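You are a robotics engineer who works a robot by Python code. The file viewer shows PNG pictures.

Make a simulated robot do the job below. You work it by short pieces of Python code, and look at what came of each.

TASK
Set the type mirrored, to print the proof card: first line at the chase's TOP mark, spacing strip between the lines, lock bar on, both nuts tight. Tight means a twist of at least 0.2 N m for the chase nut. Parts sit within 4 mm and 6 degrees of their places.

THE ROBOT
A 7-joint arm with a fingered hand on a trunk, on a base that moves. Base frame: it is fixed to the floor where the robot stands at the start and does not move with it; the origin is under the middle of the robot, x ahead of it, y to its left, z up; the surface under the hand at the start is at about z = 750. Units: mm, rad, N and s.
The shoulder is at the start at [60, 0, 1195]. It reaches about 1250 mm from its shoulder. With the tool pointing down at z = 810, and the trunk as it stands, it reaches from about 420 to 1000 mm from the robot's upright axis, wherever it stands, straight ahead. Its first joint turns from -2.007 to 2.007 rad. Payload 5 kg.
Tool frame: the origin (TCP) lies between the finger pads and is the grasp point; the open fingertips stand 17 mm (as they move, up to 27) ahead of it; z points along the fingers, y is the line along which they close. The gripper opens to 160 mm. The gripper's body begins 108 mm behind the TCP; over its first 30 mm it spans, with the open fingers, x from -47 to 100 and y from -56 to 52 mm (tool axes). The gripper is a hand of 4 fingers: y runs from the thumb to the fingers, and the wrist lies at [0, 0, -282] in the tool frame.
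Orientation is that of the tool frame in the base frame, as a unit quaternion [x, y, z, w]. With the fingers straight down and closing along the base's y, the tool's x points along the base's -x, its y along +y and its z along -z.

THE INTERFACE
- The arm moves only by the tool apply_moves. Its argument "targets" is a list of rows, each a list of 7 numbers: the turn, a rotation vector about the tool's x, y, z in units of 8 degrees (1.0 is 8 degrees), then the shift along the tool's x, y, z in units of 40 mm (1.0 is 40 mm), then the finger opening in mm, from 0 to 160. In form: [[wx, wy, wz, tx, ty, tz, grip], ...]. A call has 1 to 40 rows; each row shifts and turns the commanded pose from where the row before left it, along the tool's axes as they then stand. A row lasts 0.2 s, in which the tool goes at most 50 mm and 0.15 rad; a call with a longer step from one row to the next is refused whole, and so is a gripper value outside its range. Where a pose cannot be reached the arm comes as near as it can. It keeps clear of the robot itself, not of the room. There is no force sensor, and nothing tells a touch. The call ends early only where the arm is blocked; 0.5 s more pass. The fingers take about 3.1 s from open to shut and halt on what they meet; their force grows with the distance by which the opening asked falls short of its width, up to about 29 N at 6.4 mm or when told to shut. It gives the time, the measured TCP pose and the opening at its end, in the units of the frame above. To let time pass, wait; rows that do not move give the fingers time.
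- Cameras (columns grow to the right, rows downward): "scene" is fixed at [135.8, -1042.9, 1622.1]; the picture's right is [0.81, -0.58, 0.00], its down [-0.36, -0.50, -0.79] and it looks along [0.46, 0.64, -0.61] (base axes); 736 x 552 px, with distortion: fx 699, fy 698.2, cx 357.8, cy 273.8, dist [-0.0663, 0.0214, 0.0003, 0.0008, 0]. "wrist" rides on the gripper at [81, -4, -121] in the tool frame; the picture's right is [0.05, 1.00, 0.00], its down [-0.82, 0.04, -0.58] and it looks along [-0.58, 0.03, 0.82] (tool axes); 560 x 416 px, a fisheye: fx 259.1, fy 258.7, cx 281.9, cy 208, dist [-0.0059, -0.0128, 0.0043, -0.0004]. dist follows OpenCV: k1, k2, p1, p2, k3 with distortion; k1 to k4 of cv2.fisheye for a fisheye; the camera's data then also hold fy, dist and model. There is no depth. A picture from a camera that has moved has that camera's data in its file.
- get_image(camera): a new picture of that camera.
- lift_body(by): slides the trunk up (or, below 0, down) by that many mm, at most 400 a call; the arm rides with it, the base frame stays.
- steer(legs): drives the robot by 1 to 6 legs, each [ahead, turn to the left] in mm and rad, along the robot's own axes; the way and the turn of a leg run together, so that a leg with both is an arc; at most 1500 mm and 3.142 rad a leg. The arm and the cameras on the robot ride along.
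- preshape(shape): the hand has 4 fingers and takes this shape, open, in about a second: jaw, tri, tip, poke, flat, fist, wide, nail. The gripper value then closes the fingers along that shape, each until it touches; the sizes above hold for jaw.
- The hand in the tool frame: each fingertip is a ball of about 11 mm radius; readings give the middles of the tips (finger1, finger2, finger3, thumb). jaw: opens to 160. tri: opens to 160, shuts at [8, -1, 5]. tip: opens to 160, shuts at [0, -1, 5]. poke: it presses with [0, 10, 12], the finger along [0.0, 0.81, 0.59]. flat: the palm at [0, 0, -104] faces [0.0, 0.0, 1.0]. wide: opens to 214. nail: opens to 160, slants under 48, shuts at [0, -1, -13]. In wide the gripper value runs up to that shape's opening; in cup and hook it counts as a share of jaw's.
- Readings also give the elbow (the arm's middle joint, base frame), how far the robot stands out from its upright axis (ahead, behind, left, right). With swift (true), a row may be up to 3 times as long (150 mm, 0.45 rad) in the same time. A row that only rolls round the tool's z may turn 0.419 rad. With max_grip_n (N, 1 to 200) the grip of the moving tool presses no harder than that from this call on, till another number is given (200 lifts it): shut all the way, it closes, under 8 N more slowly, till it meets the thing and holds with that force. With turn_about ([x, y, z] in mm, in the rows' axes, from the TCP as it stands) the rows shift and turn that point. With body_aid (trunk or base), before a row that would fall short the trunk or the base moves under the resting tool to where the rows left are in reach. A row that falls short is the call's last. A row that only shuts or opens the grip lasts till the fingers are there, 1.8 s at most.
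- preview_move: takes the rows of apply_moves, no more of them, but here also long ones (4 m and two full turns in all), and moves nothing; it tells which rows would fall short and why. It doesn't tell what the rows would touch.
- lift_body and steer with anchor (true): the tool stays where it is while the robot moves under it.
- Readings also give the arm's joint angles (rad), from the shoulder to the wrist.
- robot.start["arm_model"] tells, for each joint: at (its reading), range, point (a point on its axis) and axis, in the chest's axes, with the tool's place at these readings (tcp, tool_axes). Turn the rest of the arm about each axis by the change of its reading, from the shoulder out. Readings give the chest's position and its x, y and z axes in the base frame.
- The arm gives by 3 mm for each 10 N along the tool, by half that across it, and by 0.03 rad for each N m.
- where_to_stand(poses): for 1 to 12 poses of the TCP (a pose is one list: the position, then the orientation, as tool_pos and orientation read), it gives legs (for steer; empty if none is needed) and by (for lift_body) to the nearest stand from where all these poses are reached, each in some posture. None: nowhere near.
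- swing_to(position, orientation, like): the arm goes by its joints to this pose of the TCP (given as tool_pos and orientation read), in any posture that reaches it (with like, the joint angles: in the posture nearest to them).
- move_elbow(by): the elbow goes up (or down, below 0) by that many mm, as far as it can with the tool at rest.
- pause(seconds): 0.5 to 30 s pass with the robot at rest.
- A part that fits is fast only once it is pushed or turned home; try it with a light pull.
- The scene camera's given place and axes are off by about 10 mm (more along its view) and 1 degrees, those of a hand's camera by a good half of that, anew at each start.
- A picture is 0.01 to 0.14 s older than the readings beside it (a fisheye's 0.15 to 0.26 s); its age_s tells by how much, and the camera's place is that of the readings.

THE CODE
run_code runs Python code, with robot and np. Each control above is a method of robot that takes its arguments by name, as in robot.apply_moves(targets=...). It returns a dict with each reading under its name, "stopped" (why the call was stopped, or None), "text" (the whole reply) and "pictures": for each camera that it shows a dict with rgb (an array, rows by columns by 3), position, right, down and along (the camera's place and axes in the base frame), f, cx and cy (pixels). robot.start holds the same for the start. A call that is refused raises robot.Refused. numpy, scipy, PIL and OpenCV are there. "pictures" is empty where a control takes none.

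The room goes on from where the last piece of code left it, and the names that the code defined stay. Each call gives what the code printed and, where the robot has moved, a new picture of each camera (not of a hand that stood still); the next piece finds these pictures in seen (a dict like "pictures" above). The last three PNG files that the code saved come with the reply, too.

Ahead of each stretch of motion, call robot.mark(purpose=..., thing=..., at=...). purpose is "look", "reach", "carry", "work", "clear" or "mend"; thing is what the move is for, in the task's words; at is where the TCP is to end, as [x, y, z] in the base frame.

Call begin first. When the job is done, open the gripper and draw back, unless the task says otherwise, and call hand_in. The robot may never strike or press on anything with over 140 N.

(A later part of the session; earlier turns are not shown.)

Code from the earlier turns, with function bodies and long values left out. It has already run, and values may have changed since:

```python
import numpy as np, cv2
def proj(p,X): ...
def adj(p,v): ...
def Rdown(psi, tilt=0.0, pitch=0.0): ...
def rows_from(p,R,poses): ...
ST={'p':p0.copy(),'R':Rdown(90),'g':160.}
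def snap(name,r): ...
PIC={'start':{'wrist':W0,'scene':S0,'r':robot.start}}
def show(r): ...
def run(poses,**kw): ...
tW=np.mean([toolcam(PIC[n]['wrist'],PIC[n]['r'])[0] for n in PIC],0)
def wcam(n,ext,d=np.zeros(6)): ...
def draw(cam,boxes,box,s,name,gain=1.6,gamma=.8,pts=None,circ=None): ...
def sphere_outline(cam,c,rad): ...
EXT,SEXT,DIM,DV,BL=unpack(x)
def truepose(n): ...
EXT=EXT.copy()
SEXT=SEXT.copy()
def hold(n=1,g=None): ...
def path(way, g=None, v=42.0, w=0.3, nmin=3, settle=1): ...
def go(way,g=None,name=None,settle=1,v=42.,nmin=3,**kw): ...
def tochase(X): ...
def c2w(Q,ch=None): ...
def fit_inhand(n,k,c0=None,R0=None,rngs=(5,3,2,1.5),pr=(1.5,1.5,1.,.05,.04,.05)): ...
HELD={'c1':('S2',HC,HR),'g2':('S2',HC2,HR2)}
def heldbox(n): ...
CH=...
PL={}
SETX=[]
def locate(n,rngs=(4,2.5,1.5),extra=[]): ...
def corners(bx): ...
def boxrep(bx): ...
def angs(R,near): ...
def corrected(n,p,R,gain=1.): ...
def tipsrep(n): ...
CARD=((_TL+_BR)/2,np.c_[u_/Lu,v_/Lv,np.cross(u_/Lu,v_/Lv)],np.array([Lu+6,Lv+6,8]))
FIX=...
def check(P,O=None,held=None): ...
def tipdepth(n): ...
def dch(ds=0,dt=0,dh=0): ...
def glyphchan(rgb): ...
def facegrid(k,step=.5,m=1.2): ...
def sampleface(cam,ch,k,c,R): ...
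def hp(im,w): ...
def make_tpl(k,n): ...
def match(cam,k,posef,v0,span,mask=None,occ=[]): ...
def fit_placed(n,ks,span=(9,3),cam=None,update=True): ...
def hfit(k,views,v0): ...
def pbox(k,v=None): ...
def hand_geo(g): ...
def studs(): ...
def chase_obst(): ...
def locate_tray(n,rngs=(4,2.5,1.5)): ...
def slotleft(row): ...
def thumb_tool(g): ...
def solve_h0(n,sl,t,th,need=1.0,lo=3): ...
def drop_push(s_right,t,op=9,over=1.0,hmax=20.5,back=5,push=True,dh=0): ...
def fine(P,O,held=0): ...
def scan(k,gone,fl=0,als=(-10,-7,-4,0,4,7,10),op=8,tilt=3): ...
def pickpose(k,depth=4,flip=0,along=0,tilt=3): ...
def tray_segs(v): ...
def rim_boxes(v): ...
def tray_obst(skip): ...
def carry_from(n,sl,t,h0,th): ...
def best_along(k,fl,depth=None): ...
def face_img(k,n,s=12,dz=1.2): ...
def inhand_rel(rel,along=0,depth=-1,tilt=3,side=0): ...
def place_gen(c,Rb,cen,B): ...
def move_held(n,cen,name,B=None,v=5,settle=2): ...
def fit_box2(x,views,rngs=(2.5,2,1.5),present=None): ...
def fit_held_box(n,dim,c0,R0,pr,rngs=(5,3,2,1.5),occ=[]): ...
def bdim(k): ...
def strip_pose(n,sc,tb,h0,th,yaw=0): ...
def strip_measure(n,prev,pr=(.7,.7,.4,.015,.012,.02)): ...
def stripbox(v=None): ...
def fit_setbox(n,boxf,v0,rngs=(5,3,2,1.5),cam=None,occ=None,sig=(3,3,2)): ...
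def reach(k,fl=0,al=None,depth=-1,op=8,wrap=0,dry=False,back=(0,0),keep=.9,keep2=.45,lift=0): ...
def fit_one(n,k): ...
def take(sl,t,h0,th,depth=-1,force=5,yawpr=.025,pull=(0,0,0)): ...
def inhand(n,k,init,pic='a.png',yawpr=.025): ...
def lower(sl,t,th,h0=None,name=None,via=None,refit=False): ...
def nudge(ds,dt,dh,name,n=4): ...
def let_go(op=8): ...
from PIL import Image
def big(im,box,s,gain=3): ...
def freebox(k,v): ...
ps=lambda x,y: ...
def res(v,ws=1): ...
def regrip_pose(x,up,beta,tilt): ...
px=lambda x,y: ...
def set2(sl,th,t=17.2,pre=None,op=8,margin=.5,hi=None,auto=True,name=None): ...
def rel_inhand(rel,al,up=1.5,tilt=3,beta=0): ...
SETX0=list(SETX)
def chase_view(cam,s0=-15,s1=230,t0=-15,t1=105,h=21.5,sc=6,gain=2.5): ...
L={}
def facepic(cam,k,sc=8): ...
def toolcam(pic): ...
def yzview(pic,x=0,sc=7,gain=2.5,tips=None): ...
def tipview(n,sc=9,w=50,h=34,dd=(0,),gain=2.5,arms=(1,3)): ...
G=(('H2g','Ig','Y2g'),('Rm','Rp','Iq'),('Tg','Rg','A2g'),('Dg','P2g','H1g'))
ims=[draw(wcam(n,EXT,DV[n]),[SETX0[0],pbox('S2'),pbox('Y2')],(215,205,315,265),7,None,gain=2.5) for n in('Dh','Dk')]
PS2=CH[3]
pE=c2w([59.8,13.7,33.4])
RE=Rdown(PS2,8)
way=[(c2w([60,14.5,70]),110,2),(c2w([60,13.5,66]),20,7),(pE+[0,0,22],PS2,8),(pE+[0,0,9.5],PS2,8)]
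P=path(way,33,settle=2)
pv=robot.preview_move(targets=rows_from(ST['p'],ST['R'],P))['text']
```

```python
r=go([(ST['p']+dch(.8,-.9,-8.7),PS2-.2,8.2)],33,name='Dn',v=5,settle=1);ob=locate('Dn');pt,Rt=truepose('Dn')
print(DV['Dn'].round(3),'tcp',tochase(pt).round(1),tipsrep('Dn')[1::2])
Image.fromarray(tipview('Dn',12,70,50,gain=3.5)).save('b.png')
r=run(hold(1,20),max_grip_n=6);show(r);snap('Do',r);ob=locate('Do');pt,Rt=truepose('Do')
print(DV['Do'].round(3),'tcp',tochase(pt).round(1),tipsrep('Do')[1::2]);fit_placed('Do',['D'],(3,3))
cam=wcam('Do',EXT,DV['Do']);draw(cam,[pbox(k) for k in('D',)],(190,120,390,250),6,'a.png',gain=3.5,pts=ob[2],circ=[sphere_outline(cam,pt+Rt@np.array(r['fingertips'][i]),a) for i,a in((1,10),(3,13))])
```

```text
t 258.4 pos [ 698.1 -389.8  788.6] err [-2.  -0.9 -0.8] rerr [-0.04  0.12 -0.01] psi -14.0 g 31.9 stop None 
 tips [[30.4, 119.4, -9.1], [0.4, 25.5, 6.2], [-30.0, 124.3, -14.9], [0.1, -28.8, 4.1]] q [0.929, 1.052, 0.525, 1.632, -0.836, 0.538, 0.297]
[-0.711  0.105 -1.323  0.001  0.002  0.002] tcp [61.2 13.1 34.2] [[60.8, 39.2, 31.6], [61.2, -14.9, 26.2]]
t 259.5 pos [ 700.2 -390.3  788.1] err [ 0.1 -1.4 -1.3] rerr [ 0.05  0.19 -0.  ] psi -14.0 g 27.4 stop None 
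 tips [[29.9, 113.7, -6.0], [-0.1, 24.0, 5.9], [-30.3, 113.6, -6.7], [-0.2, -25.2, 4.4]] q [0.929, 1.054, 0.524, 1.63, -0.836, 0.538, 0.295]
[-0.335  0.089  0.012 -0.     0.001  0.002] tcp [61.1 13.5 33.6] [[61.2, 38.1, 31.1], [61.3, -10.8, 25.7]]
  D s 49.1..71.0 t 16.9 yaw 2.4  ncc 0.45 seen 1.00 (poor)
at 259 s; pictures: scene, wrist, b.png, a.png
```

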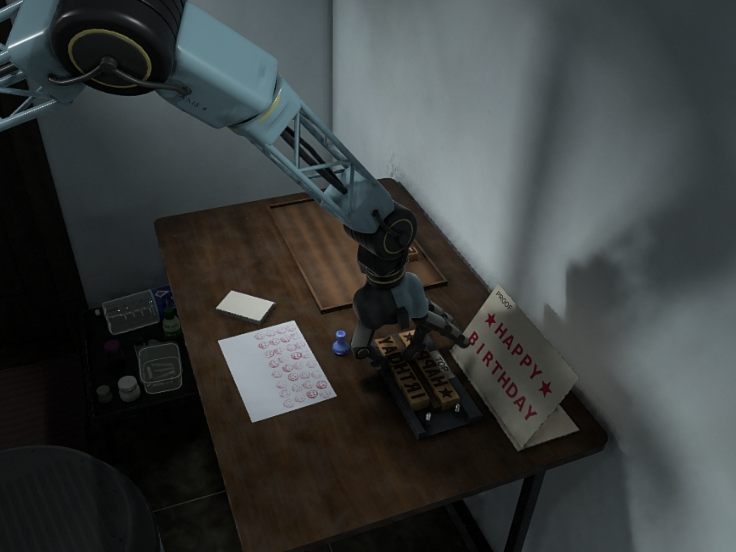

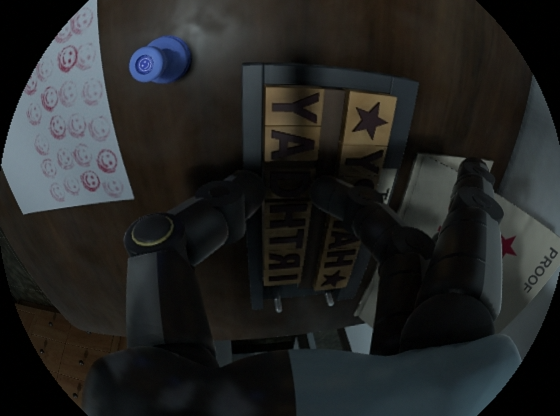

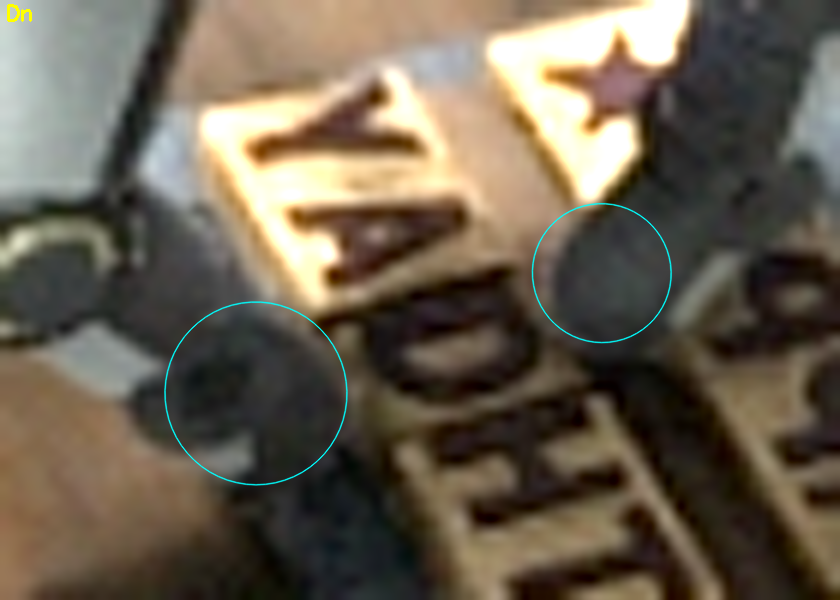

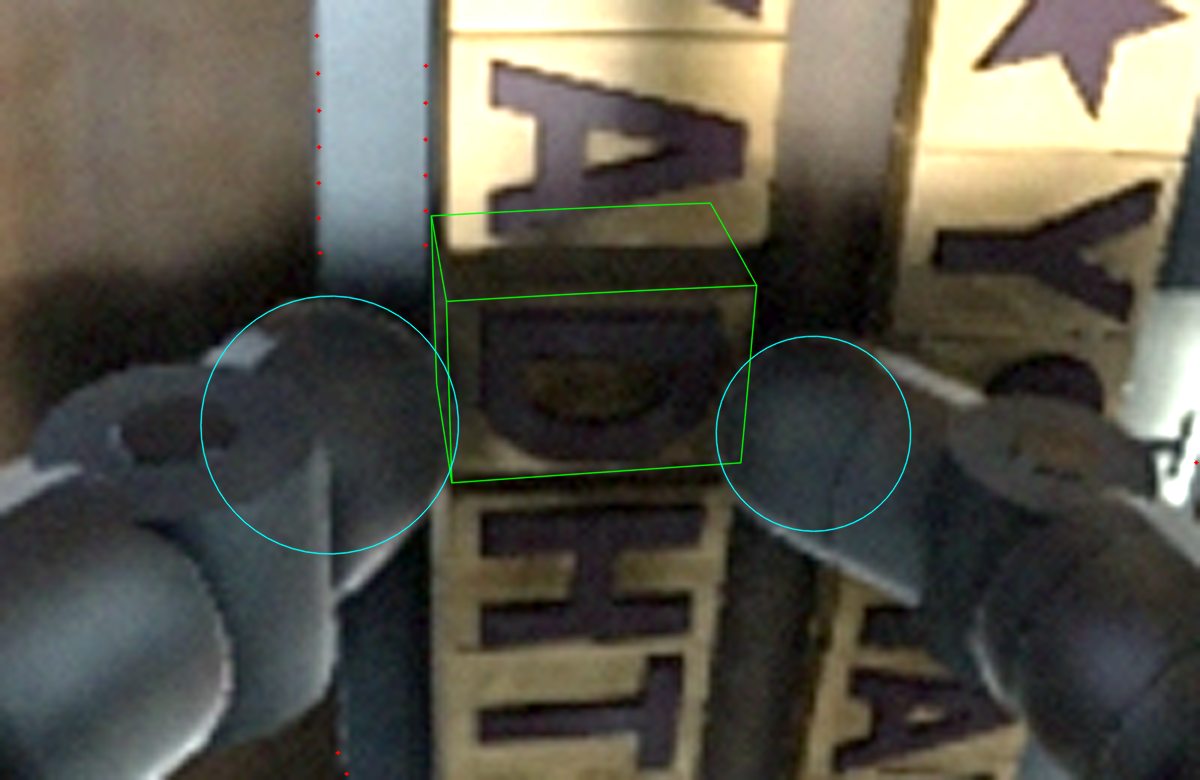

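```python
cD,RbD,dD=pbox('D',np.array([60.2,16.7,1.5]));pt,Rt=truepose('Do');HELD['Do']=('D',Rt.T@(cD-pt),Rt.T@RbD)
p0=ST['p'].copy();P=[(p0+dch(-.1*i,0,h),ST['R'],20) for i,h in enumerate((1,2.5,4.5,7,10,10))]
r=run(P);show(r);snap('Dq',r);PLD=PL.pop('D')
c_,R_,v=fit_inhand('Dq','D',*HELD['Do'][1:],pr=(1.5,1.5,1.5,.08,.08,.05),rngs=(4,3,2,1.5));HELD['Dq']=('D',c_,R_);ob=locate('Dq')
print(v[:3].round(1),np.degrees(v[3:]).round(1),boxrep(heldbox('Dq')[0]),tipdepth('Dq'),tipsrep('Dq')[1::2])
cam=wcam('Dq',EXT,DV['Dq']);draw(cam,heldbox('Dq'),(190,120,390,250),6,'a.png',gain=3.5)
Image.fromarray(tipview('Dq',12,70,50,dd=(),gain=3.5)).save('b.png')
```

```text
t 261.2 pos [ 699.3 -389.4  798.6] err [-0.9 -1.  -0.8] rerr [-0.04  0.12 -0.01] psi -14.0 g 18.2 stop None 
 tips [[30.5, 113.1, -7.5], [0.2, 21.2, 6.6], [-30.5, 114.8, -6.8], [0.6, -20.6, 3.9]] q [0.932, 1.04, 0.531, 1.637, -0.827, 0.546, 0.291]
[ 1.  -1.6 -0.3] [-2.6 -0.8  3.9] centre [58.3 15.1 20.5] yaw -2.5 pitch -2.5 roll -0.2 | s 46.8..70.0 t -0.8..31.8 low 9.3 [[21.2, -0.9, 7.1], [-20.7, -2.4, 5.8]] [[60.0, 35.4, 39.0], [59.7, -6.4, 35.9]]
at 261 s; pictures: scene, wrist, a.png, b.png
```

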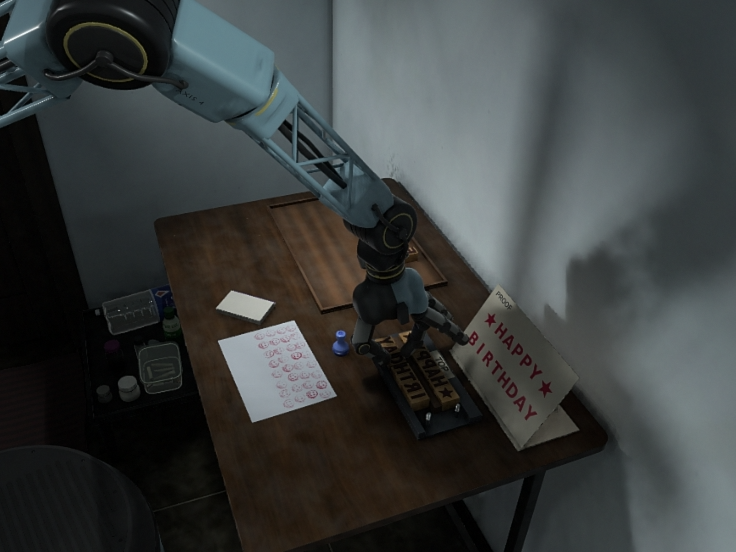

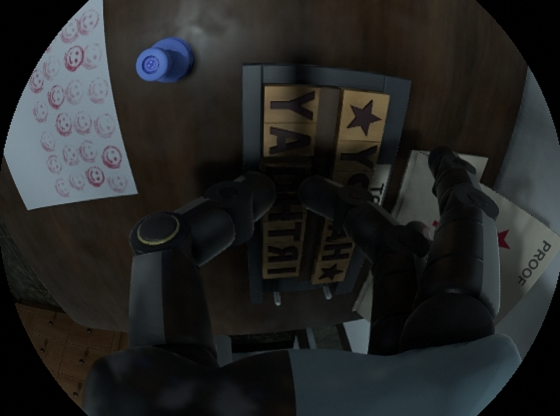

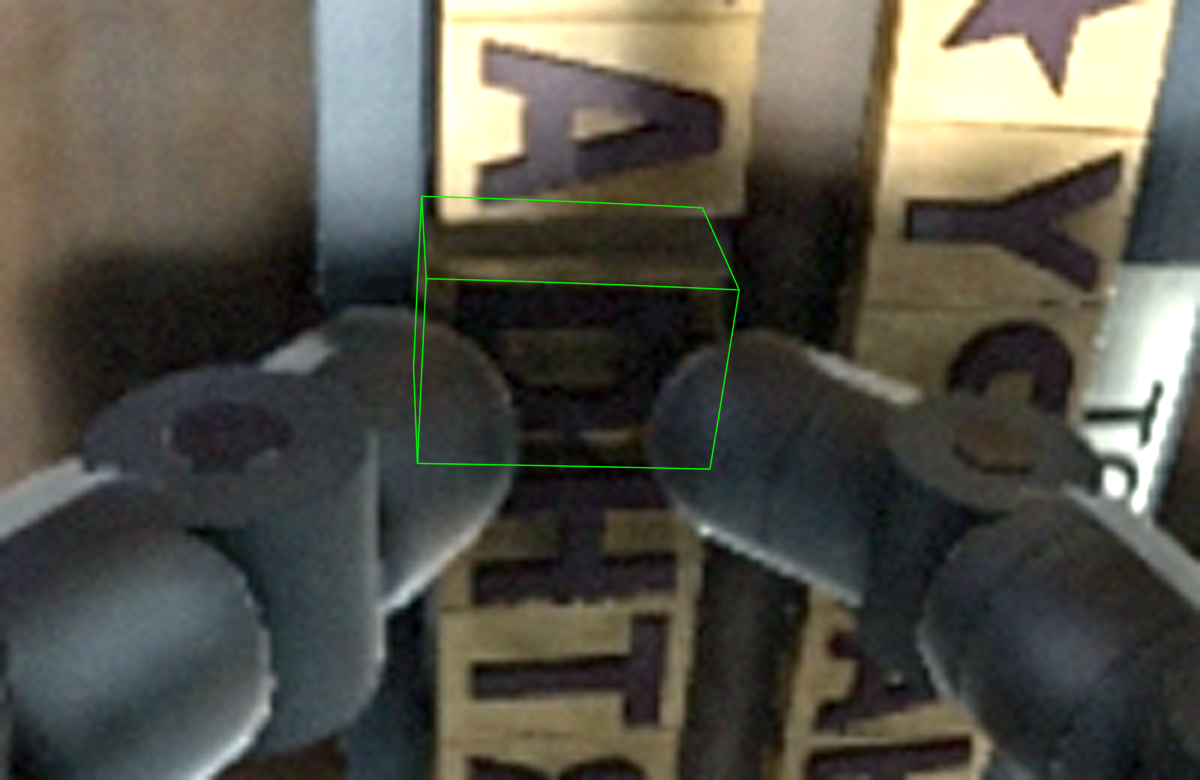

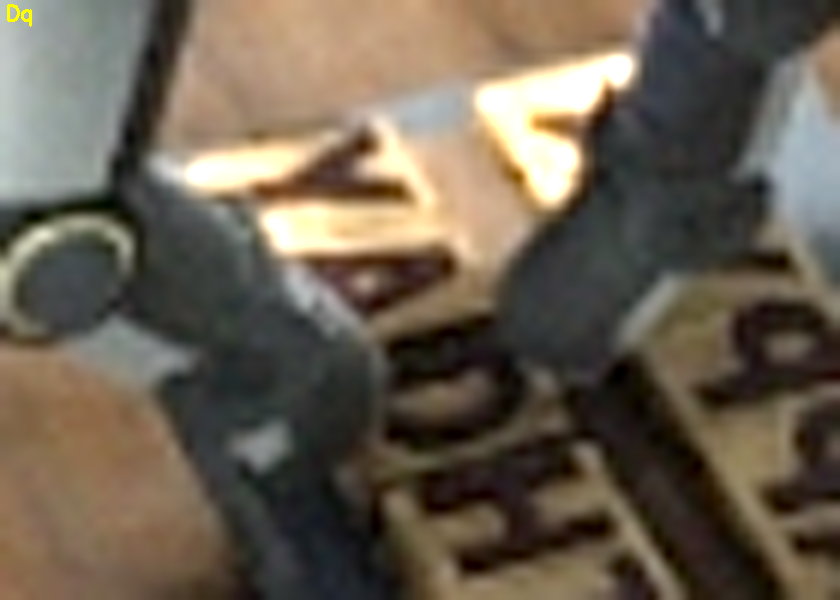

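```python
HELD.pop('Dq');HELD.pop('Do');PL['D']=PLD;locate('Dq')
def tipcrop(pic,tp,i,sc=12,w=26,gain=2.2):
    cam=toolcam(pic);uv=proj(cam,np.array(tp[i],float)[None])[0].round().astype(int)
    a=pic['rgb'][uv[1]-w-6:uv[1]+w-12,uv[0]-w:uv[0]+w].astype(np.float32);a=cv2.resize(a,None,fx=sc,fy=sc,interpolation=cv2.INTER_LANCZOS4)
    return (255*np.clip(a/np.percentile(a,97),0,1)**.6).astype(np.uint8)
rows=[np.hstack([tipcrop(L[n][1]['wrist'],L[n][0]['fingertips'],i) for i in(3,1)]) for n in('h1','m1','g0')]
Image.fromarray(np.vstack(rows)).save('a.png')
rows=[np.hstack([tipcrop(PIC[n]['wrist'],PIC[n]['r']['fingertips'],i) for i in(3,1)]) for n in('Tg','Rg','H1g')]
Image.fromarray(np.vstack(rows)).save('b.png')
```

```text
at 261 s; pictures: a.png, b.png
```

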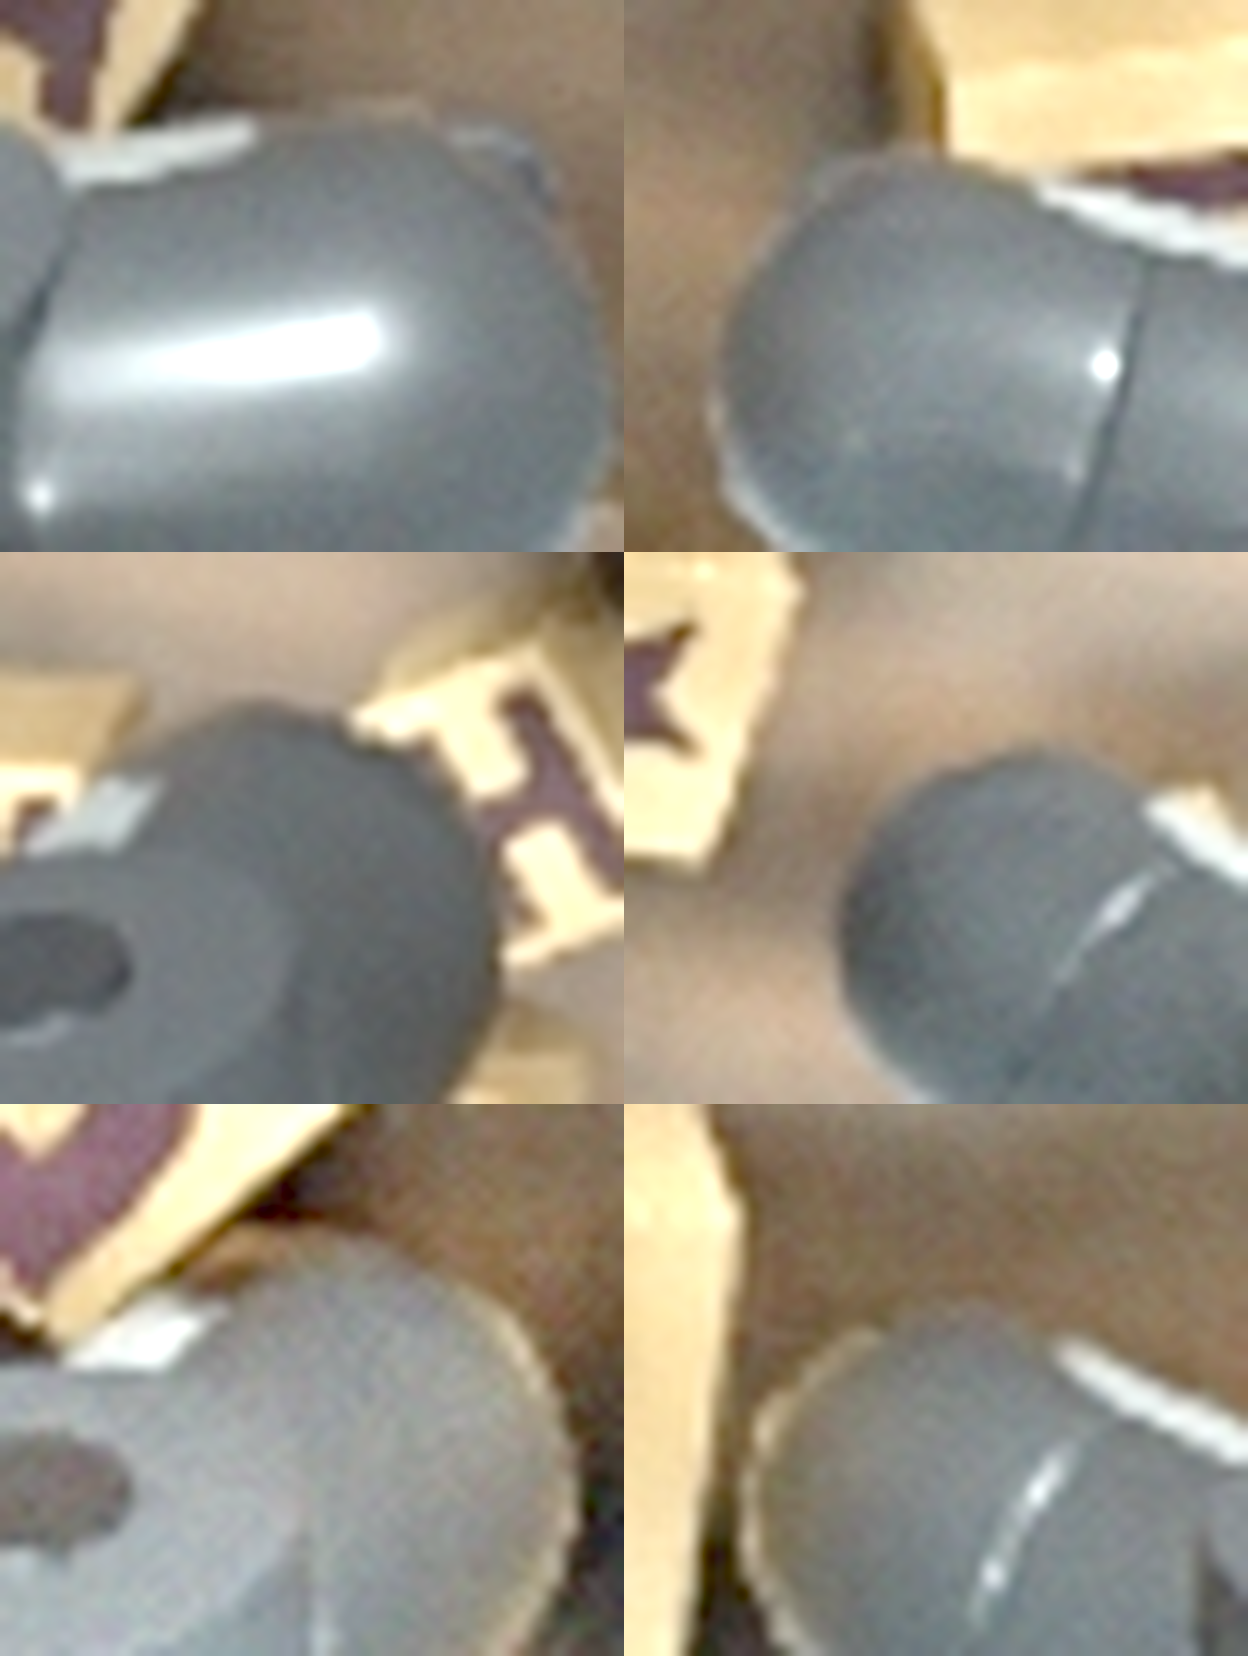

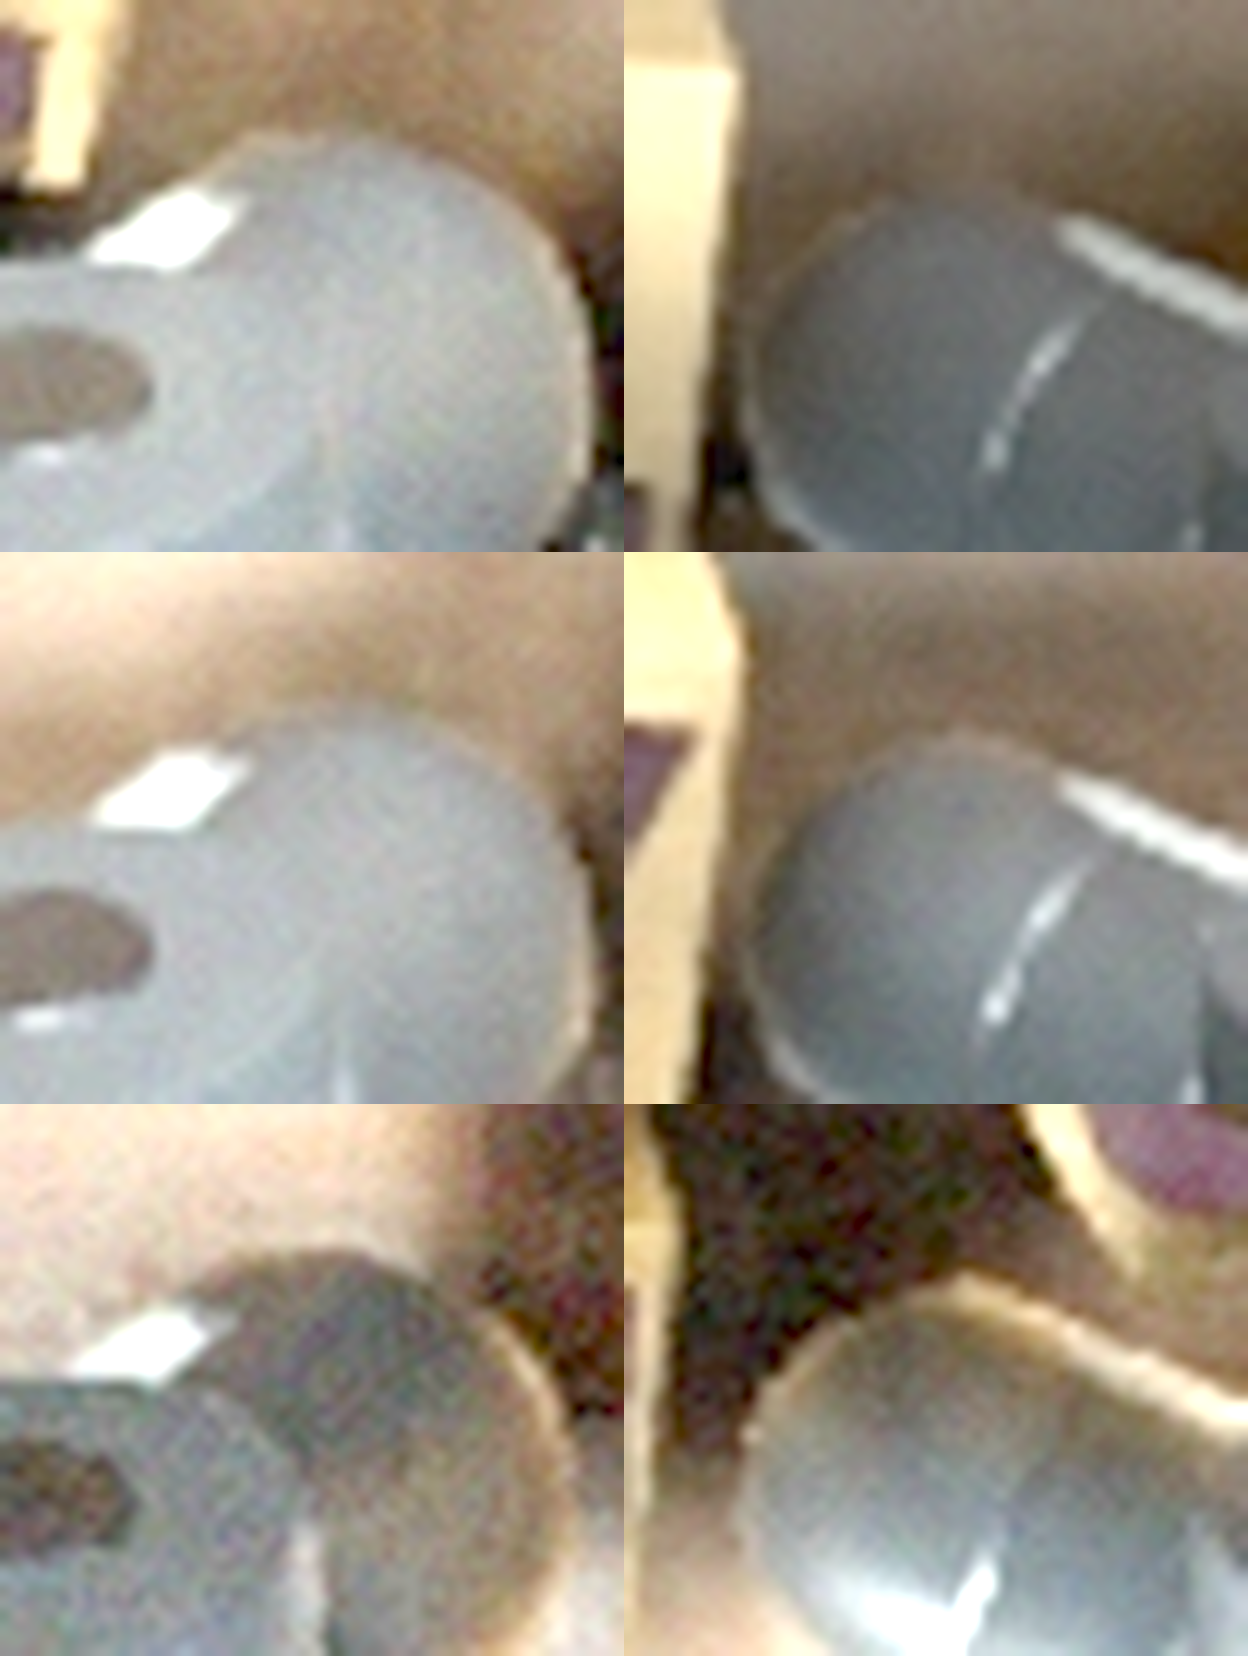

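```python
def finger_pose(s,t,h,R,tip): return c2w([s,t,h])-R@np.array(tip,float)
RG_=Rdown(PS2,14);pG=finger_pose(60.2,39.8,33.0,RG_,(0,31,6.2))
pc,Rc=corrected('Dq',pG,RG_);a=angs(Rc,ST['ang'])
P=path([(ST['p']+(pc-ST['p'])*[.6,.6,.1],*(np.array(ST['ang'])*.7+a*.3)),(pc,*a)],41,v=5,nmin=5,settle=2)
off=ST['p']-truepose('Dq')[0];print(len(P),check(P),[fine([(q-off,Q,min(41,18+9*i))],chase_obst()) for i,(q,Q,g) in enumerate(P)][1::2],tochase(pG+RG_@[0,-33,3.8]).round(1))
robot.mark(purpose='mend',thing='D type block',at=pG.tolist())
r=run(P);ST['ang']=ST['ang_next'];show(r);snap('Dr',r);ob=locate('Dr');pt,Rt=truepose('Dr')
print(DV['Dr'].round(3),'tcp',tochase(pt).round(1),angs(Rt,ST['ang']).round(1),tipsrep('Dr')[1::2]);fit_placed('Dr',['D'],(3,3),update=False)
cam=wcam('Dr',EXT,DV['Dr']);draw(cam,[pbox(k) for k in('D','P2')],(190,120,390,250),6,'a.png',gain=3.5,pts=ob[2],circ=[sphere_outline(cam,pt+Rt@np.array(r['fingertips'][i]),a) for i,a in((1,10),(3,13))])
Image.fromarray(tipview('Dr',12,70,50,gain=3.5)).save('b.png')
```

```text
8 {'card': 25, 'stamp': 44, 'wall': 157} [{'F:D': 4.2, 'T:bot': 6.2, 'T:D': 6.3, 'F:x0': 8.8}, {'T:bot': 2.8, 'F:P2': 4.3, 'F:Y1': 4.3, 'F:D': 4.6}, {'T:bot': 0.7, 'F:D': 2.3, 'F:x0': 2.6, 'F:P2': 2.6}, {'T:bot': 0.7, 'F:D': 2.3, 'F:x0': 2.6, 'F:P2': 2.6}] [ 60.2 -22.9  19.8]
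t 262.9 pos [ 695.4 -388.9  786.2] err [ 0.3 -1.8 -2.1] rerr [0.27 0.07 0.24] psi -13.9 g 39.7 stop None 
 tips [[29.8, 125.0, -14.6], [0.0, 31.1, 7.2], [-30.0, 124.6, -14.5], [0.0, -32.8, 4.2]] q [0.916, 1.012, 0.457, 1.719, -0.89, 0.354, 0.367]
[-0.671 -0.585 -0.125 -0.002  0.001 -0.   ] tcp [61.2  8.4 31.9] [-13.8  14.   -0.2] [[61.1, 40.3, 32.5], [61.1, -22.4, 19.9]]
  D s 49.0..70.9 t 16.8 yaw -1.7  ncc 0.63 seen 1.00 (poor)
at 263 s; pictures: scene, wrist, a.png, b.png
```

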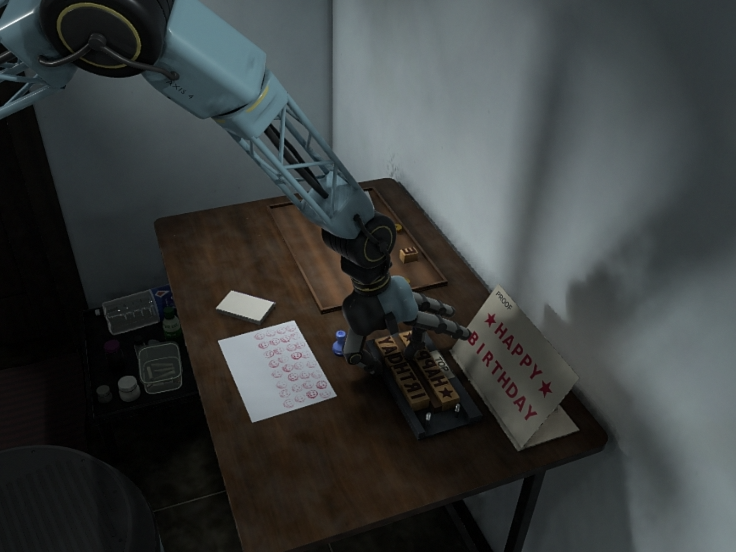

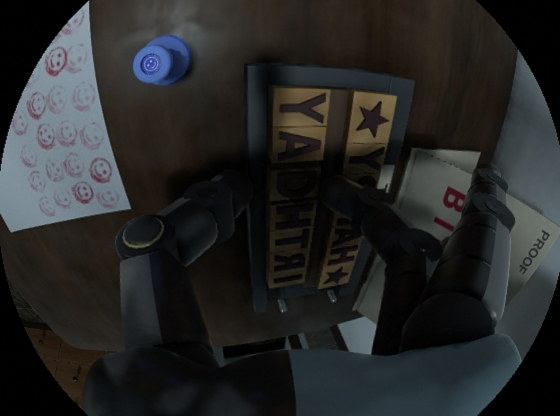

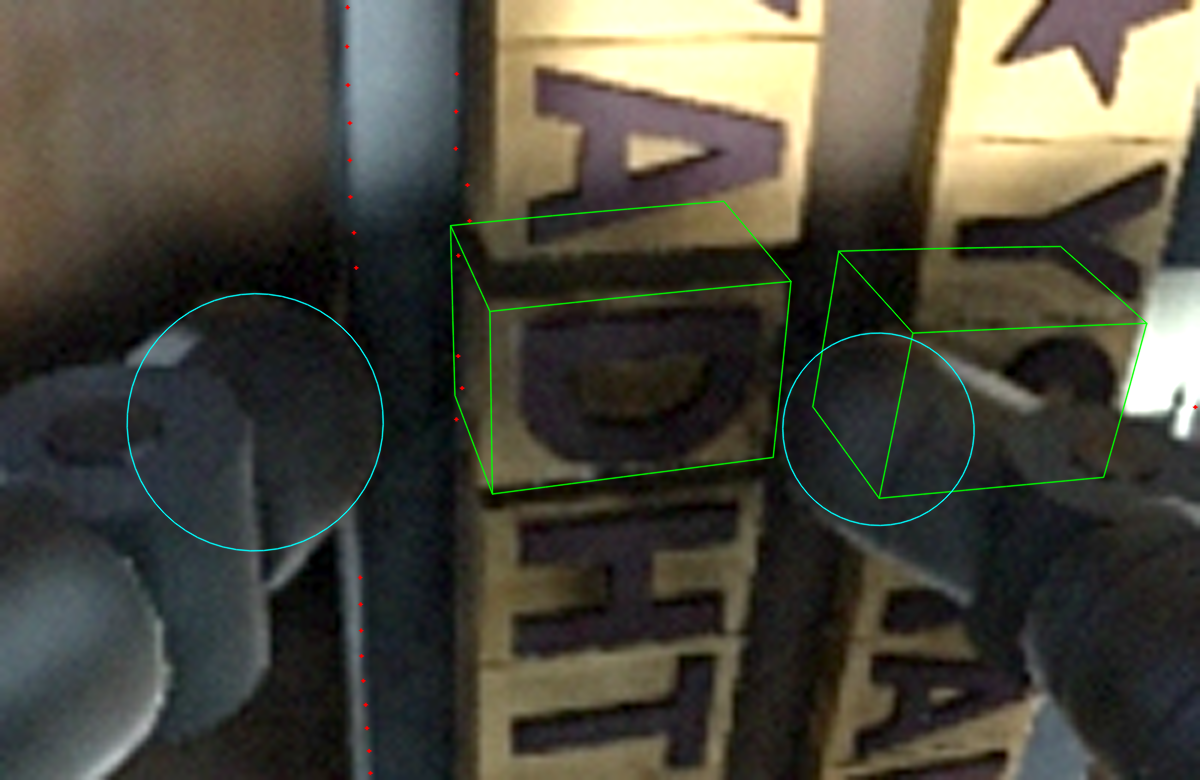

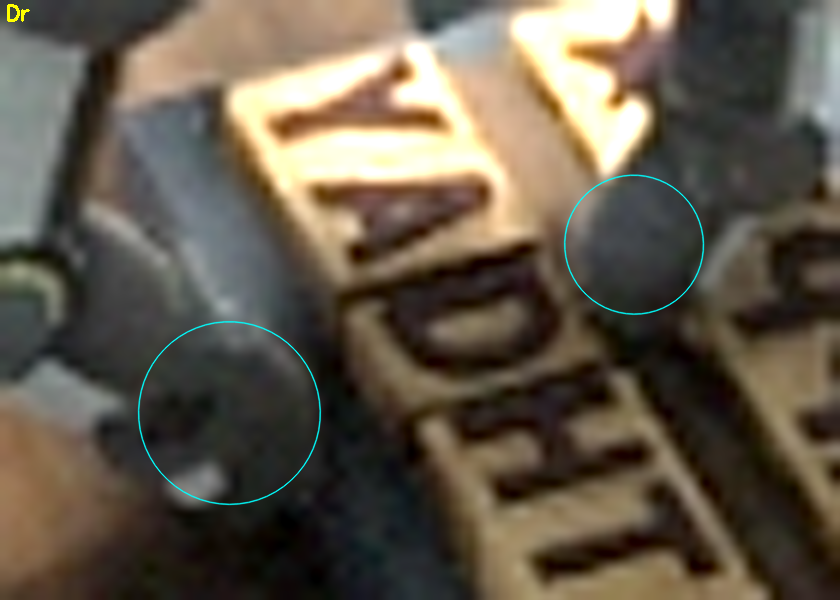

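```python
p0=ST['p'].copy();P=[(p0+dch(*d),ST['R'],41) for d in((-.3,-.8,-1.6),(-.6,-1.8,-3.4),(-.6,-3,-4.3),(-.6,-3,-4.3))]
r=run(P);show(r);snap('Ds',r);ob=locate('Ds');pt,Rt=truepose('Ds')
print(DV['Ds'].round(3),'tcp',tochase(pt).round(1),angs(Rt,ST['ang']).round(1),tipsrep('Ds')[1::2])
cam=wcam('Ds',EXT,DV['Ds']);draw(cam,[pbox('D',np.array([60.2,16.2,0.]))],(190,120,390,250),6,'a.png',gain=3.5,pts=ob[2],circ=[sphere_outline(cam,pt+Rt@np.array(r['fingertips'][i]),a) for i,a in((1,10),(3,13))])
```

```text
t 263.9 pos [ 691.8 -388.   782.8] err [-0.6 -2.2 -1.2] rerr [ 0.11 -0.07  0.06] psi -14.0 g 41.3 stop None 
 tips [[29.8, 125.0, -14.6], [-0.3, 31.6, 6.9], [-30.0, 124.6, -14.5], [0.0, -32.8, 4.2]] q [0.909, 1.011, 0.443, 1.73, -0.895, 0.333, 0.379]
[ 0.15  -0.378 -0.27  -0.     0.001  0.002] tcp [60.8  6.2 29. ] [-13.9  14.2  -0.2] [[61.1, 38.6, 30.0], [60.7, -24.5, 16.8]]
at 264 s; pictures: scene, wrist, a.png
```

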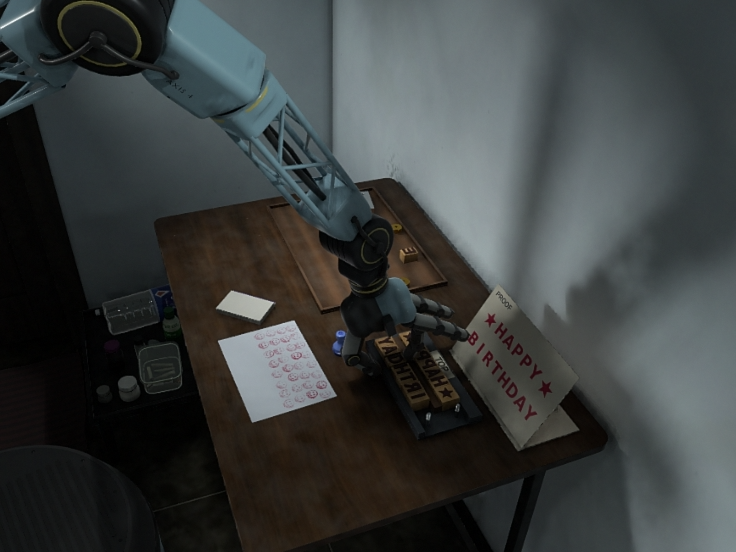

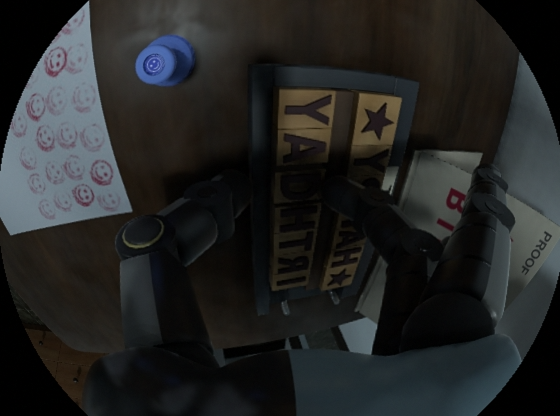

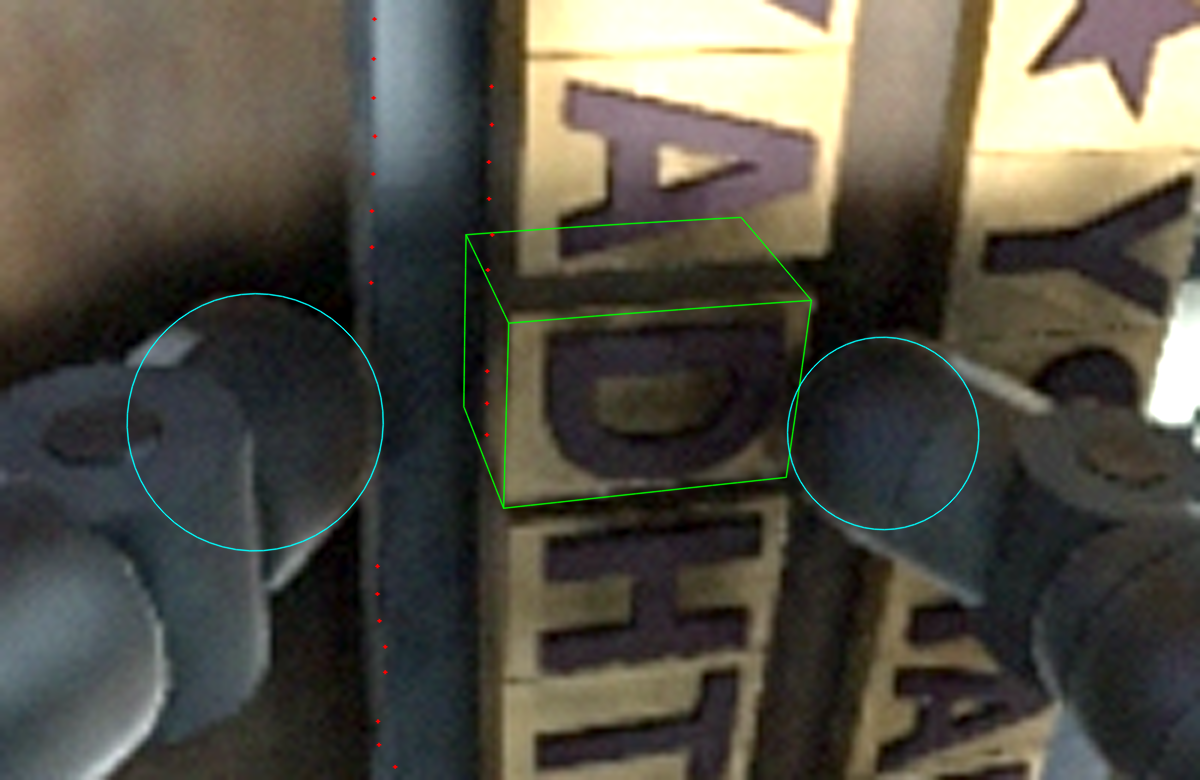

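```python
p0=ST['p'].copy();P=[(p0+dch(0,*d),ST['R'],41) for d in((-1.0,.8),(-1.9,2.6),(-2.9,4.8),(-4.0,7.0),(-4.0,7.0))]
r=run(P);show(r);snap('Dt',r);ob=locate('Dt');pt,Rt=truepose('Dt')
print(DV['Dt'].round(3),'tcp',tochase(pt).round(1),tipsrep('Dt')[1::2])
def tipped(phi,s=60.2):
    a=np.radians(phi);return freebox('D',[s,15.9*np.cos(a)+1.5*np.sin(a),12+15.9*np.sin(a)-1.5*np.cos(a),0,-phi,0])
cam=wcam('Dt',EXT,DV['Dt']);draw(cam,[tipped(10)],(190,120,390,250),6,'a.png',gain=3.5,circ=[sphere_outline(cam,pt+Rt@np.array(r['fingertips'][i]),a) for i,a in((1,10),(3,13))])
Image.fromarray(np.hstack([tipview(n,10,70,50,dd=(),gain=3.5) for n in('Ds','Dt')])).save('b.png')
```

```text
t 265.1 pos [ 687.5 -386.2  789.1] err [-1.  -1.3 -1.9] rerr [0.27 0.07 0.24] psi -13.9 g 39.5 stop None 
 tips [[29.8, 125.0, -14.6], [0.4, 29.2, 5.3], [-30.0, 124.6, -14.5], [0.0, -32.8, 4.2]] q [0.92, 1.004, 0.454, 1.74, -0.902, 0.342, 0.38]
[-1.142 -0.078 -1.459  0.     0.002  0.002] tcp [60.7  1.4 34.3] [[60.4, 31.0, 36.1], [60.7, -29.4, 22.3]]
at 265 s; pictures: scene, wrist, a.png, b.png
```

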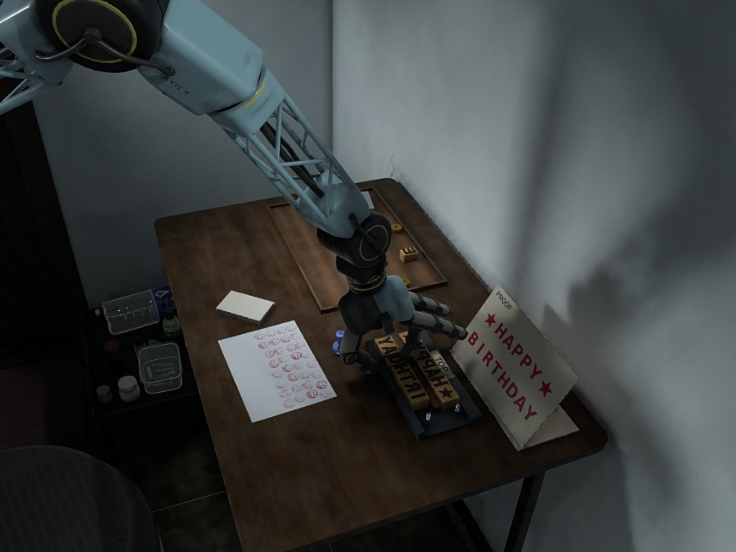

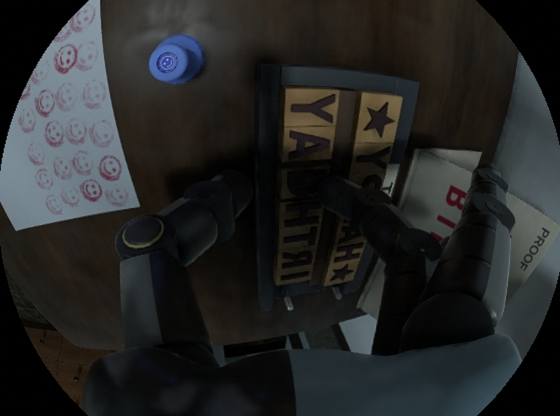

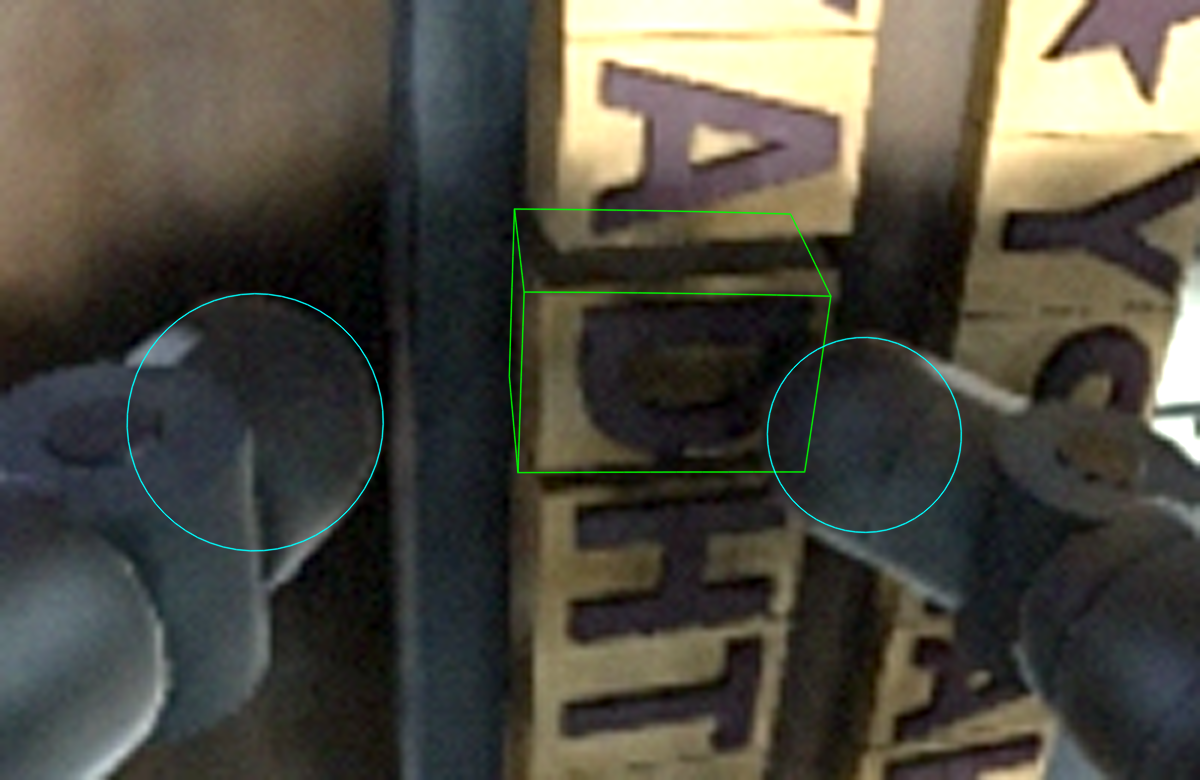

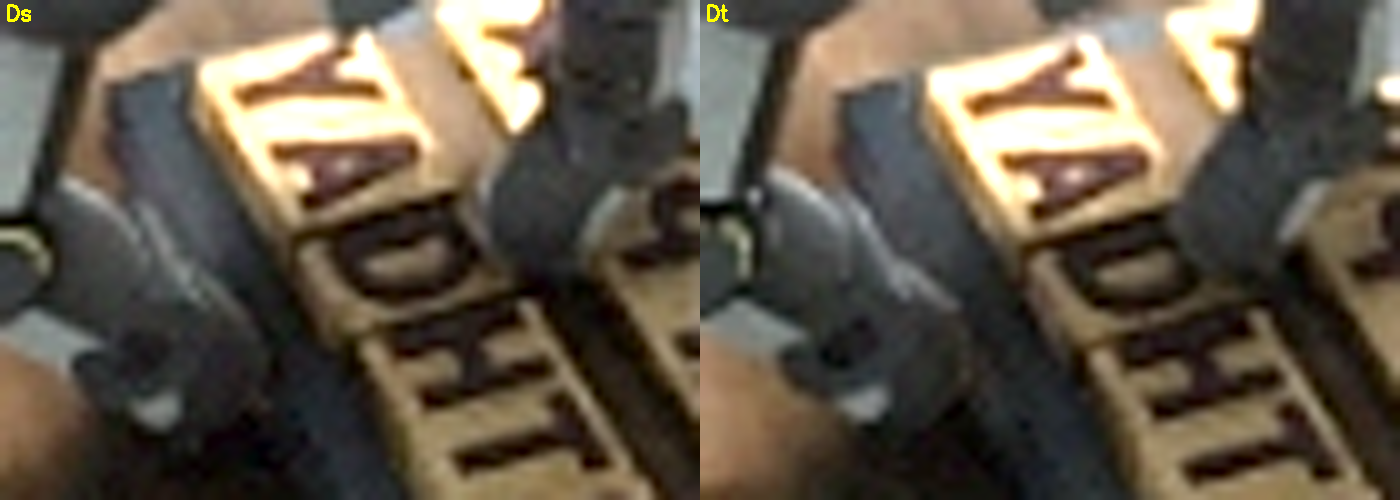

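```python
print(CARD,FIX['card']); print(corners(FIX['card']).round(1))
draw(wcam('Dm',EXT,DV['Dm']),[FIX['card']],(330,130,560,350),5,'a.png',gain=2)
draw(adj(PIC['Dl']['scene'],SEXT),[FIX['card']],(430,270,610,460),5,'b.png',gain=1.8)
```

```text
(array([ 823.5, -530.5,  816. ]), array([[-0.25038064, -0.51421563,  0.82029984],
       [-0.96813848,  0.12933226, -0.21443192],
       [ 0.00417301, -0.84785344, -0.53021423]]), array([245.63513933, 162.87328623,   8.        ])) (array([ 823.5, -530.5,  816. ]), array([[-0.25038064, -0.51421563,  0.82029984],
       [-0.96813848,  0.12933226, -0.21443192],
       [ 0.00417301, -0.84785344, -0.53021423]]), array([245.63513933, 162.87328623,   8.        ]))
[[ 45.6 121.3  -6.6]
 [291.2 118.3  -5.6]
 [ 46.  207.7 131.5]
 [291.6 204.7 132.5]
 [ 45.7 128.1 -10.8]
 [291.3 125.1  -9.8]
 [ 46.1 214.5 127.3]
 [291.7 211.5 128.3]]
at 265 s; pictures: a.png, b.png
```

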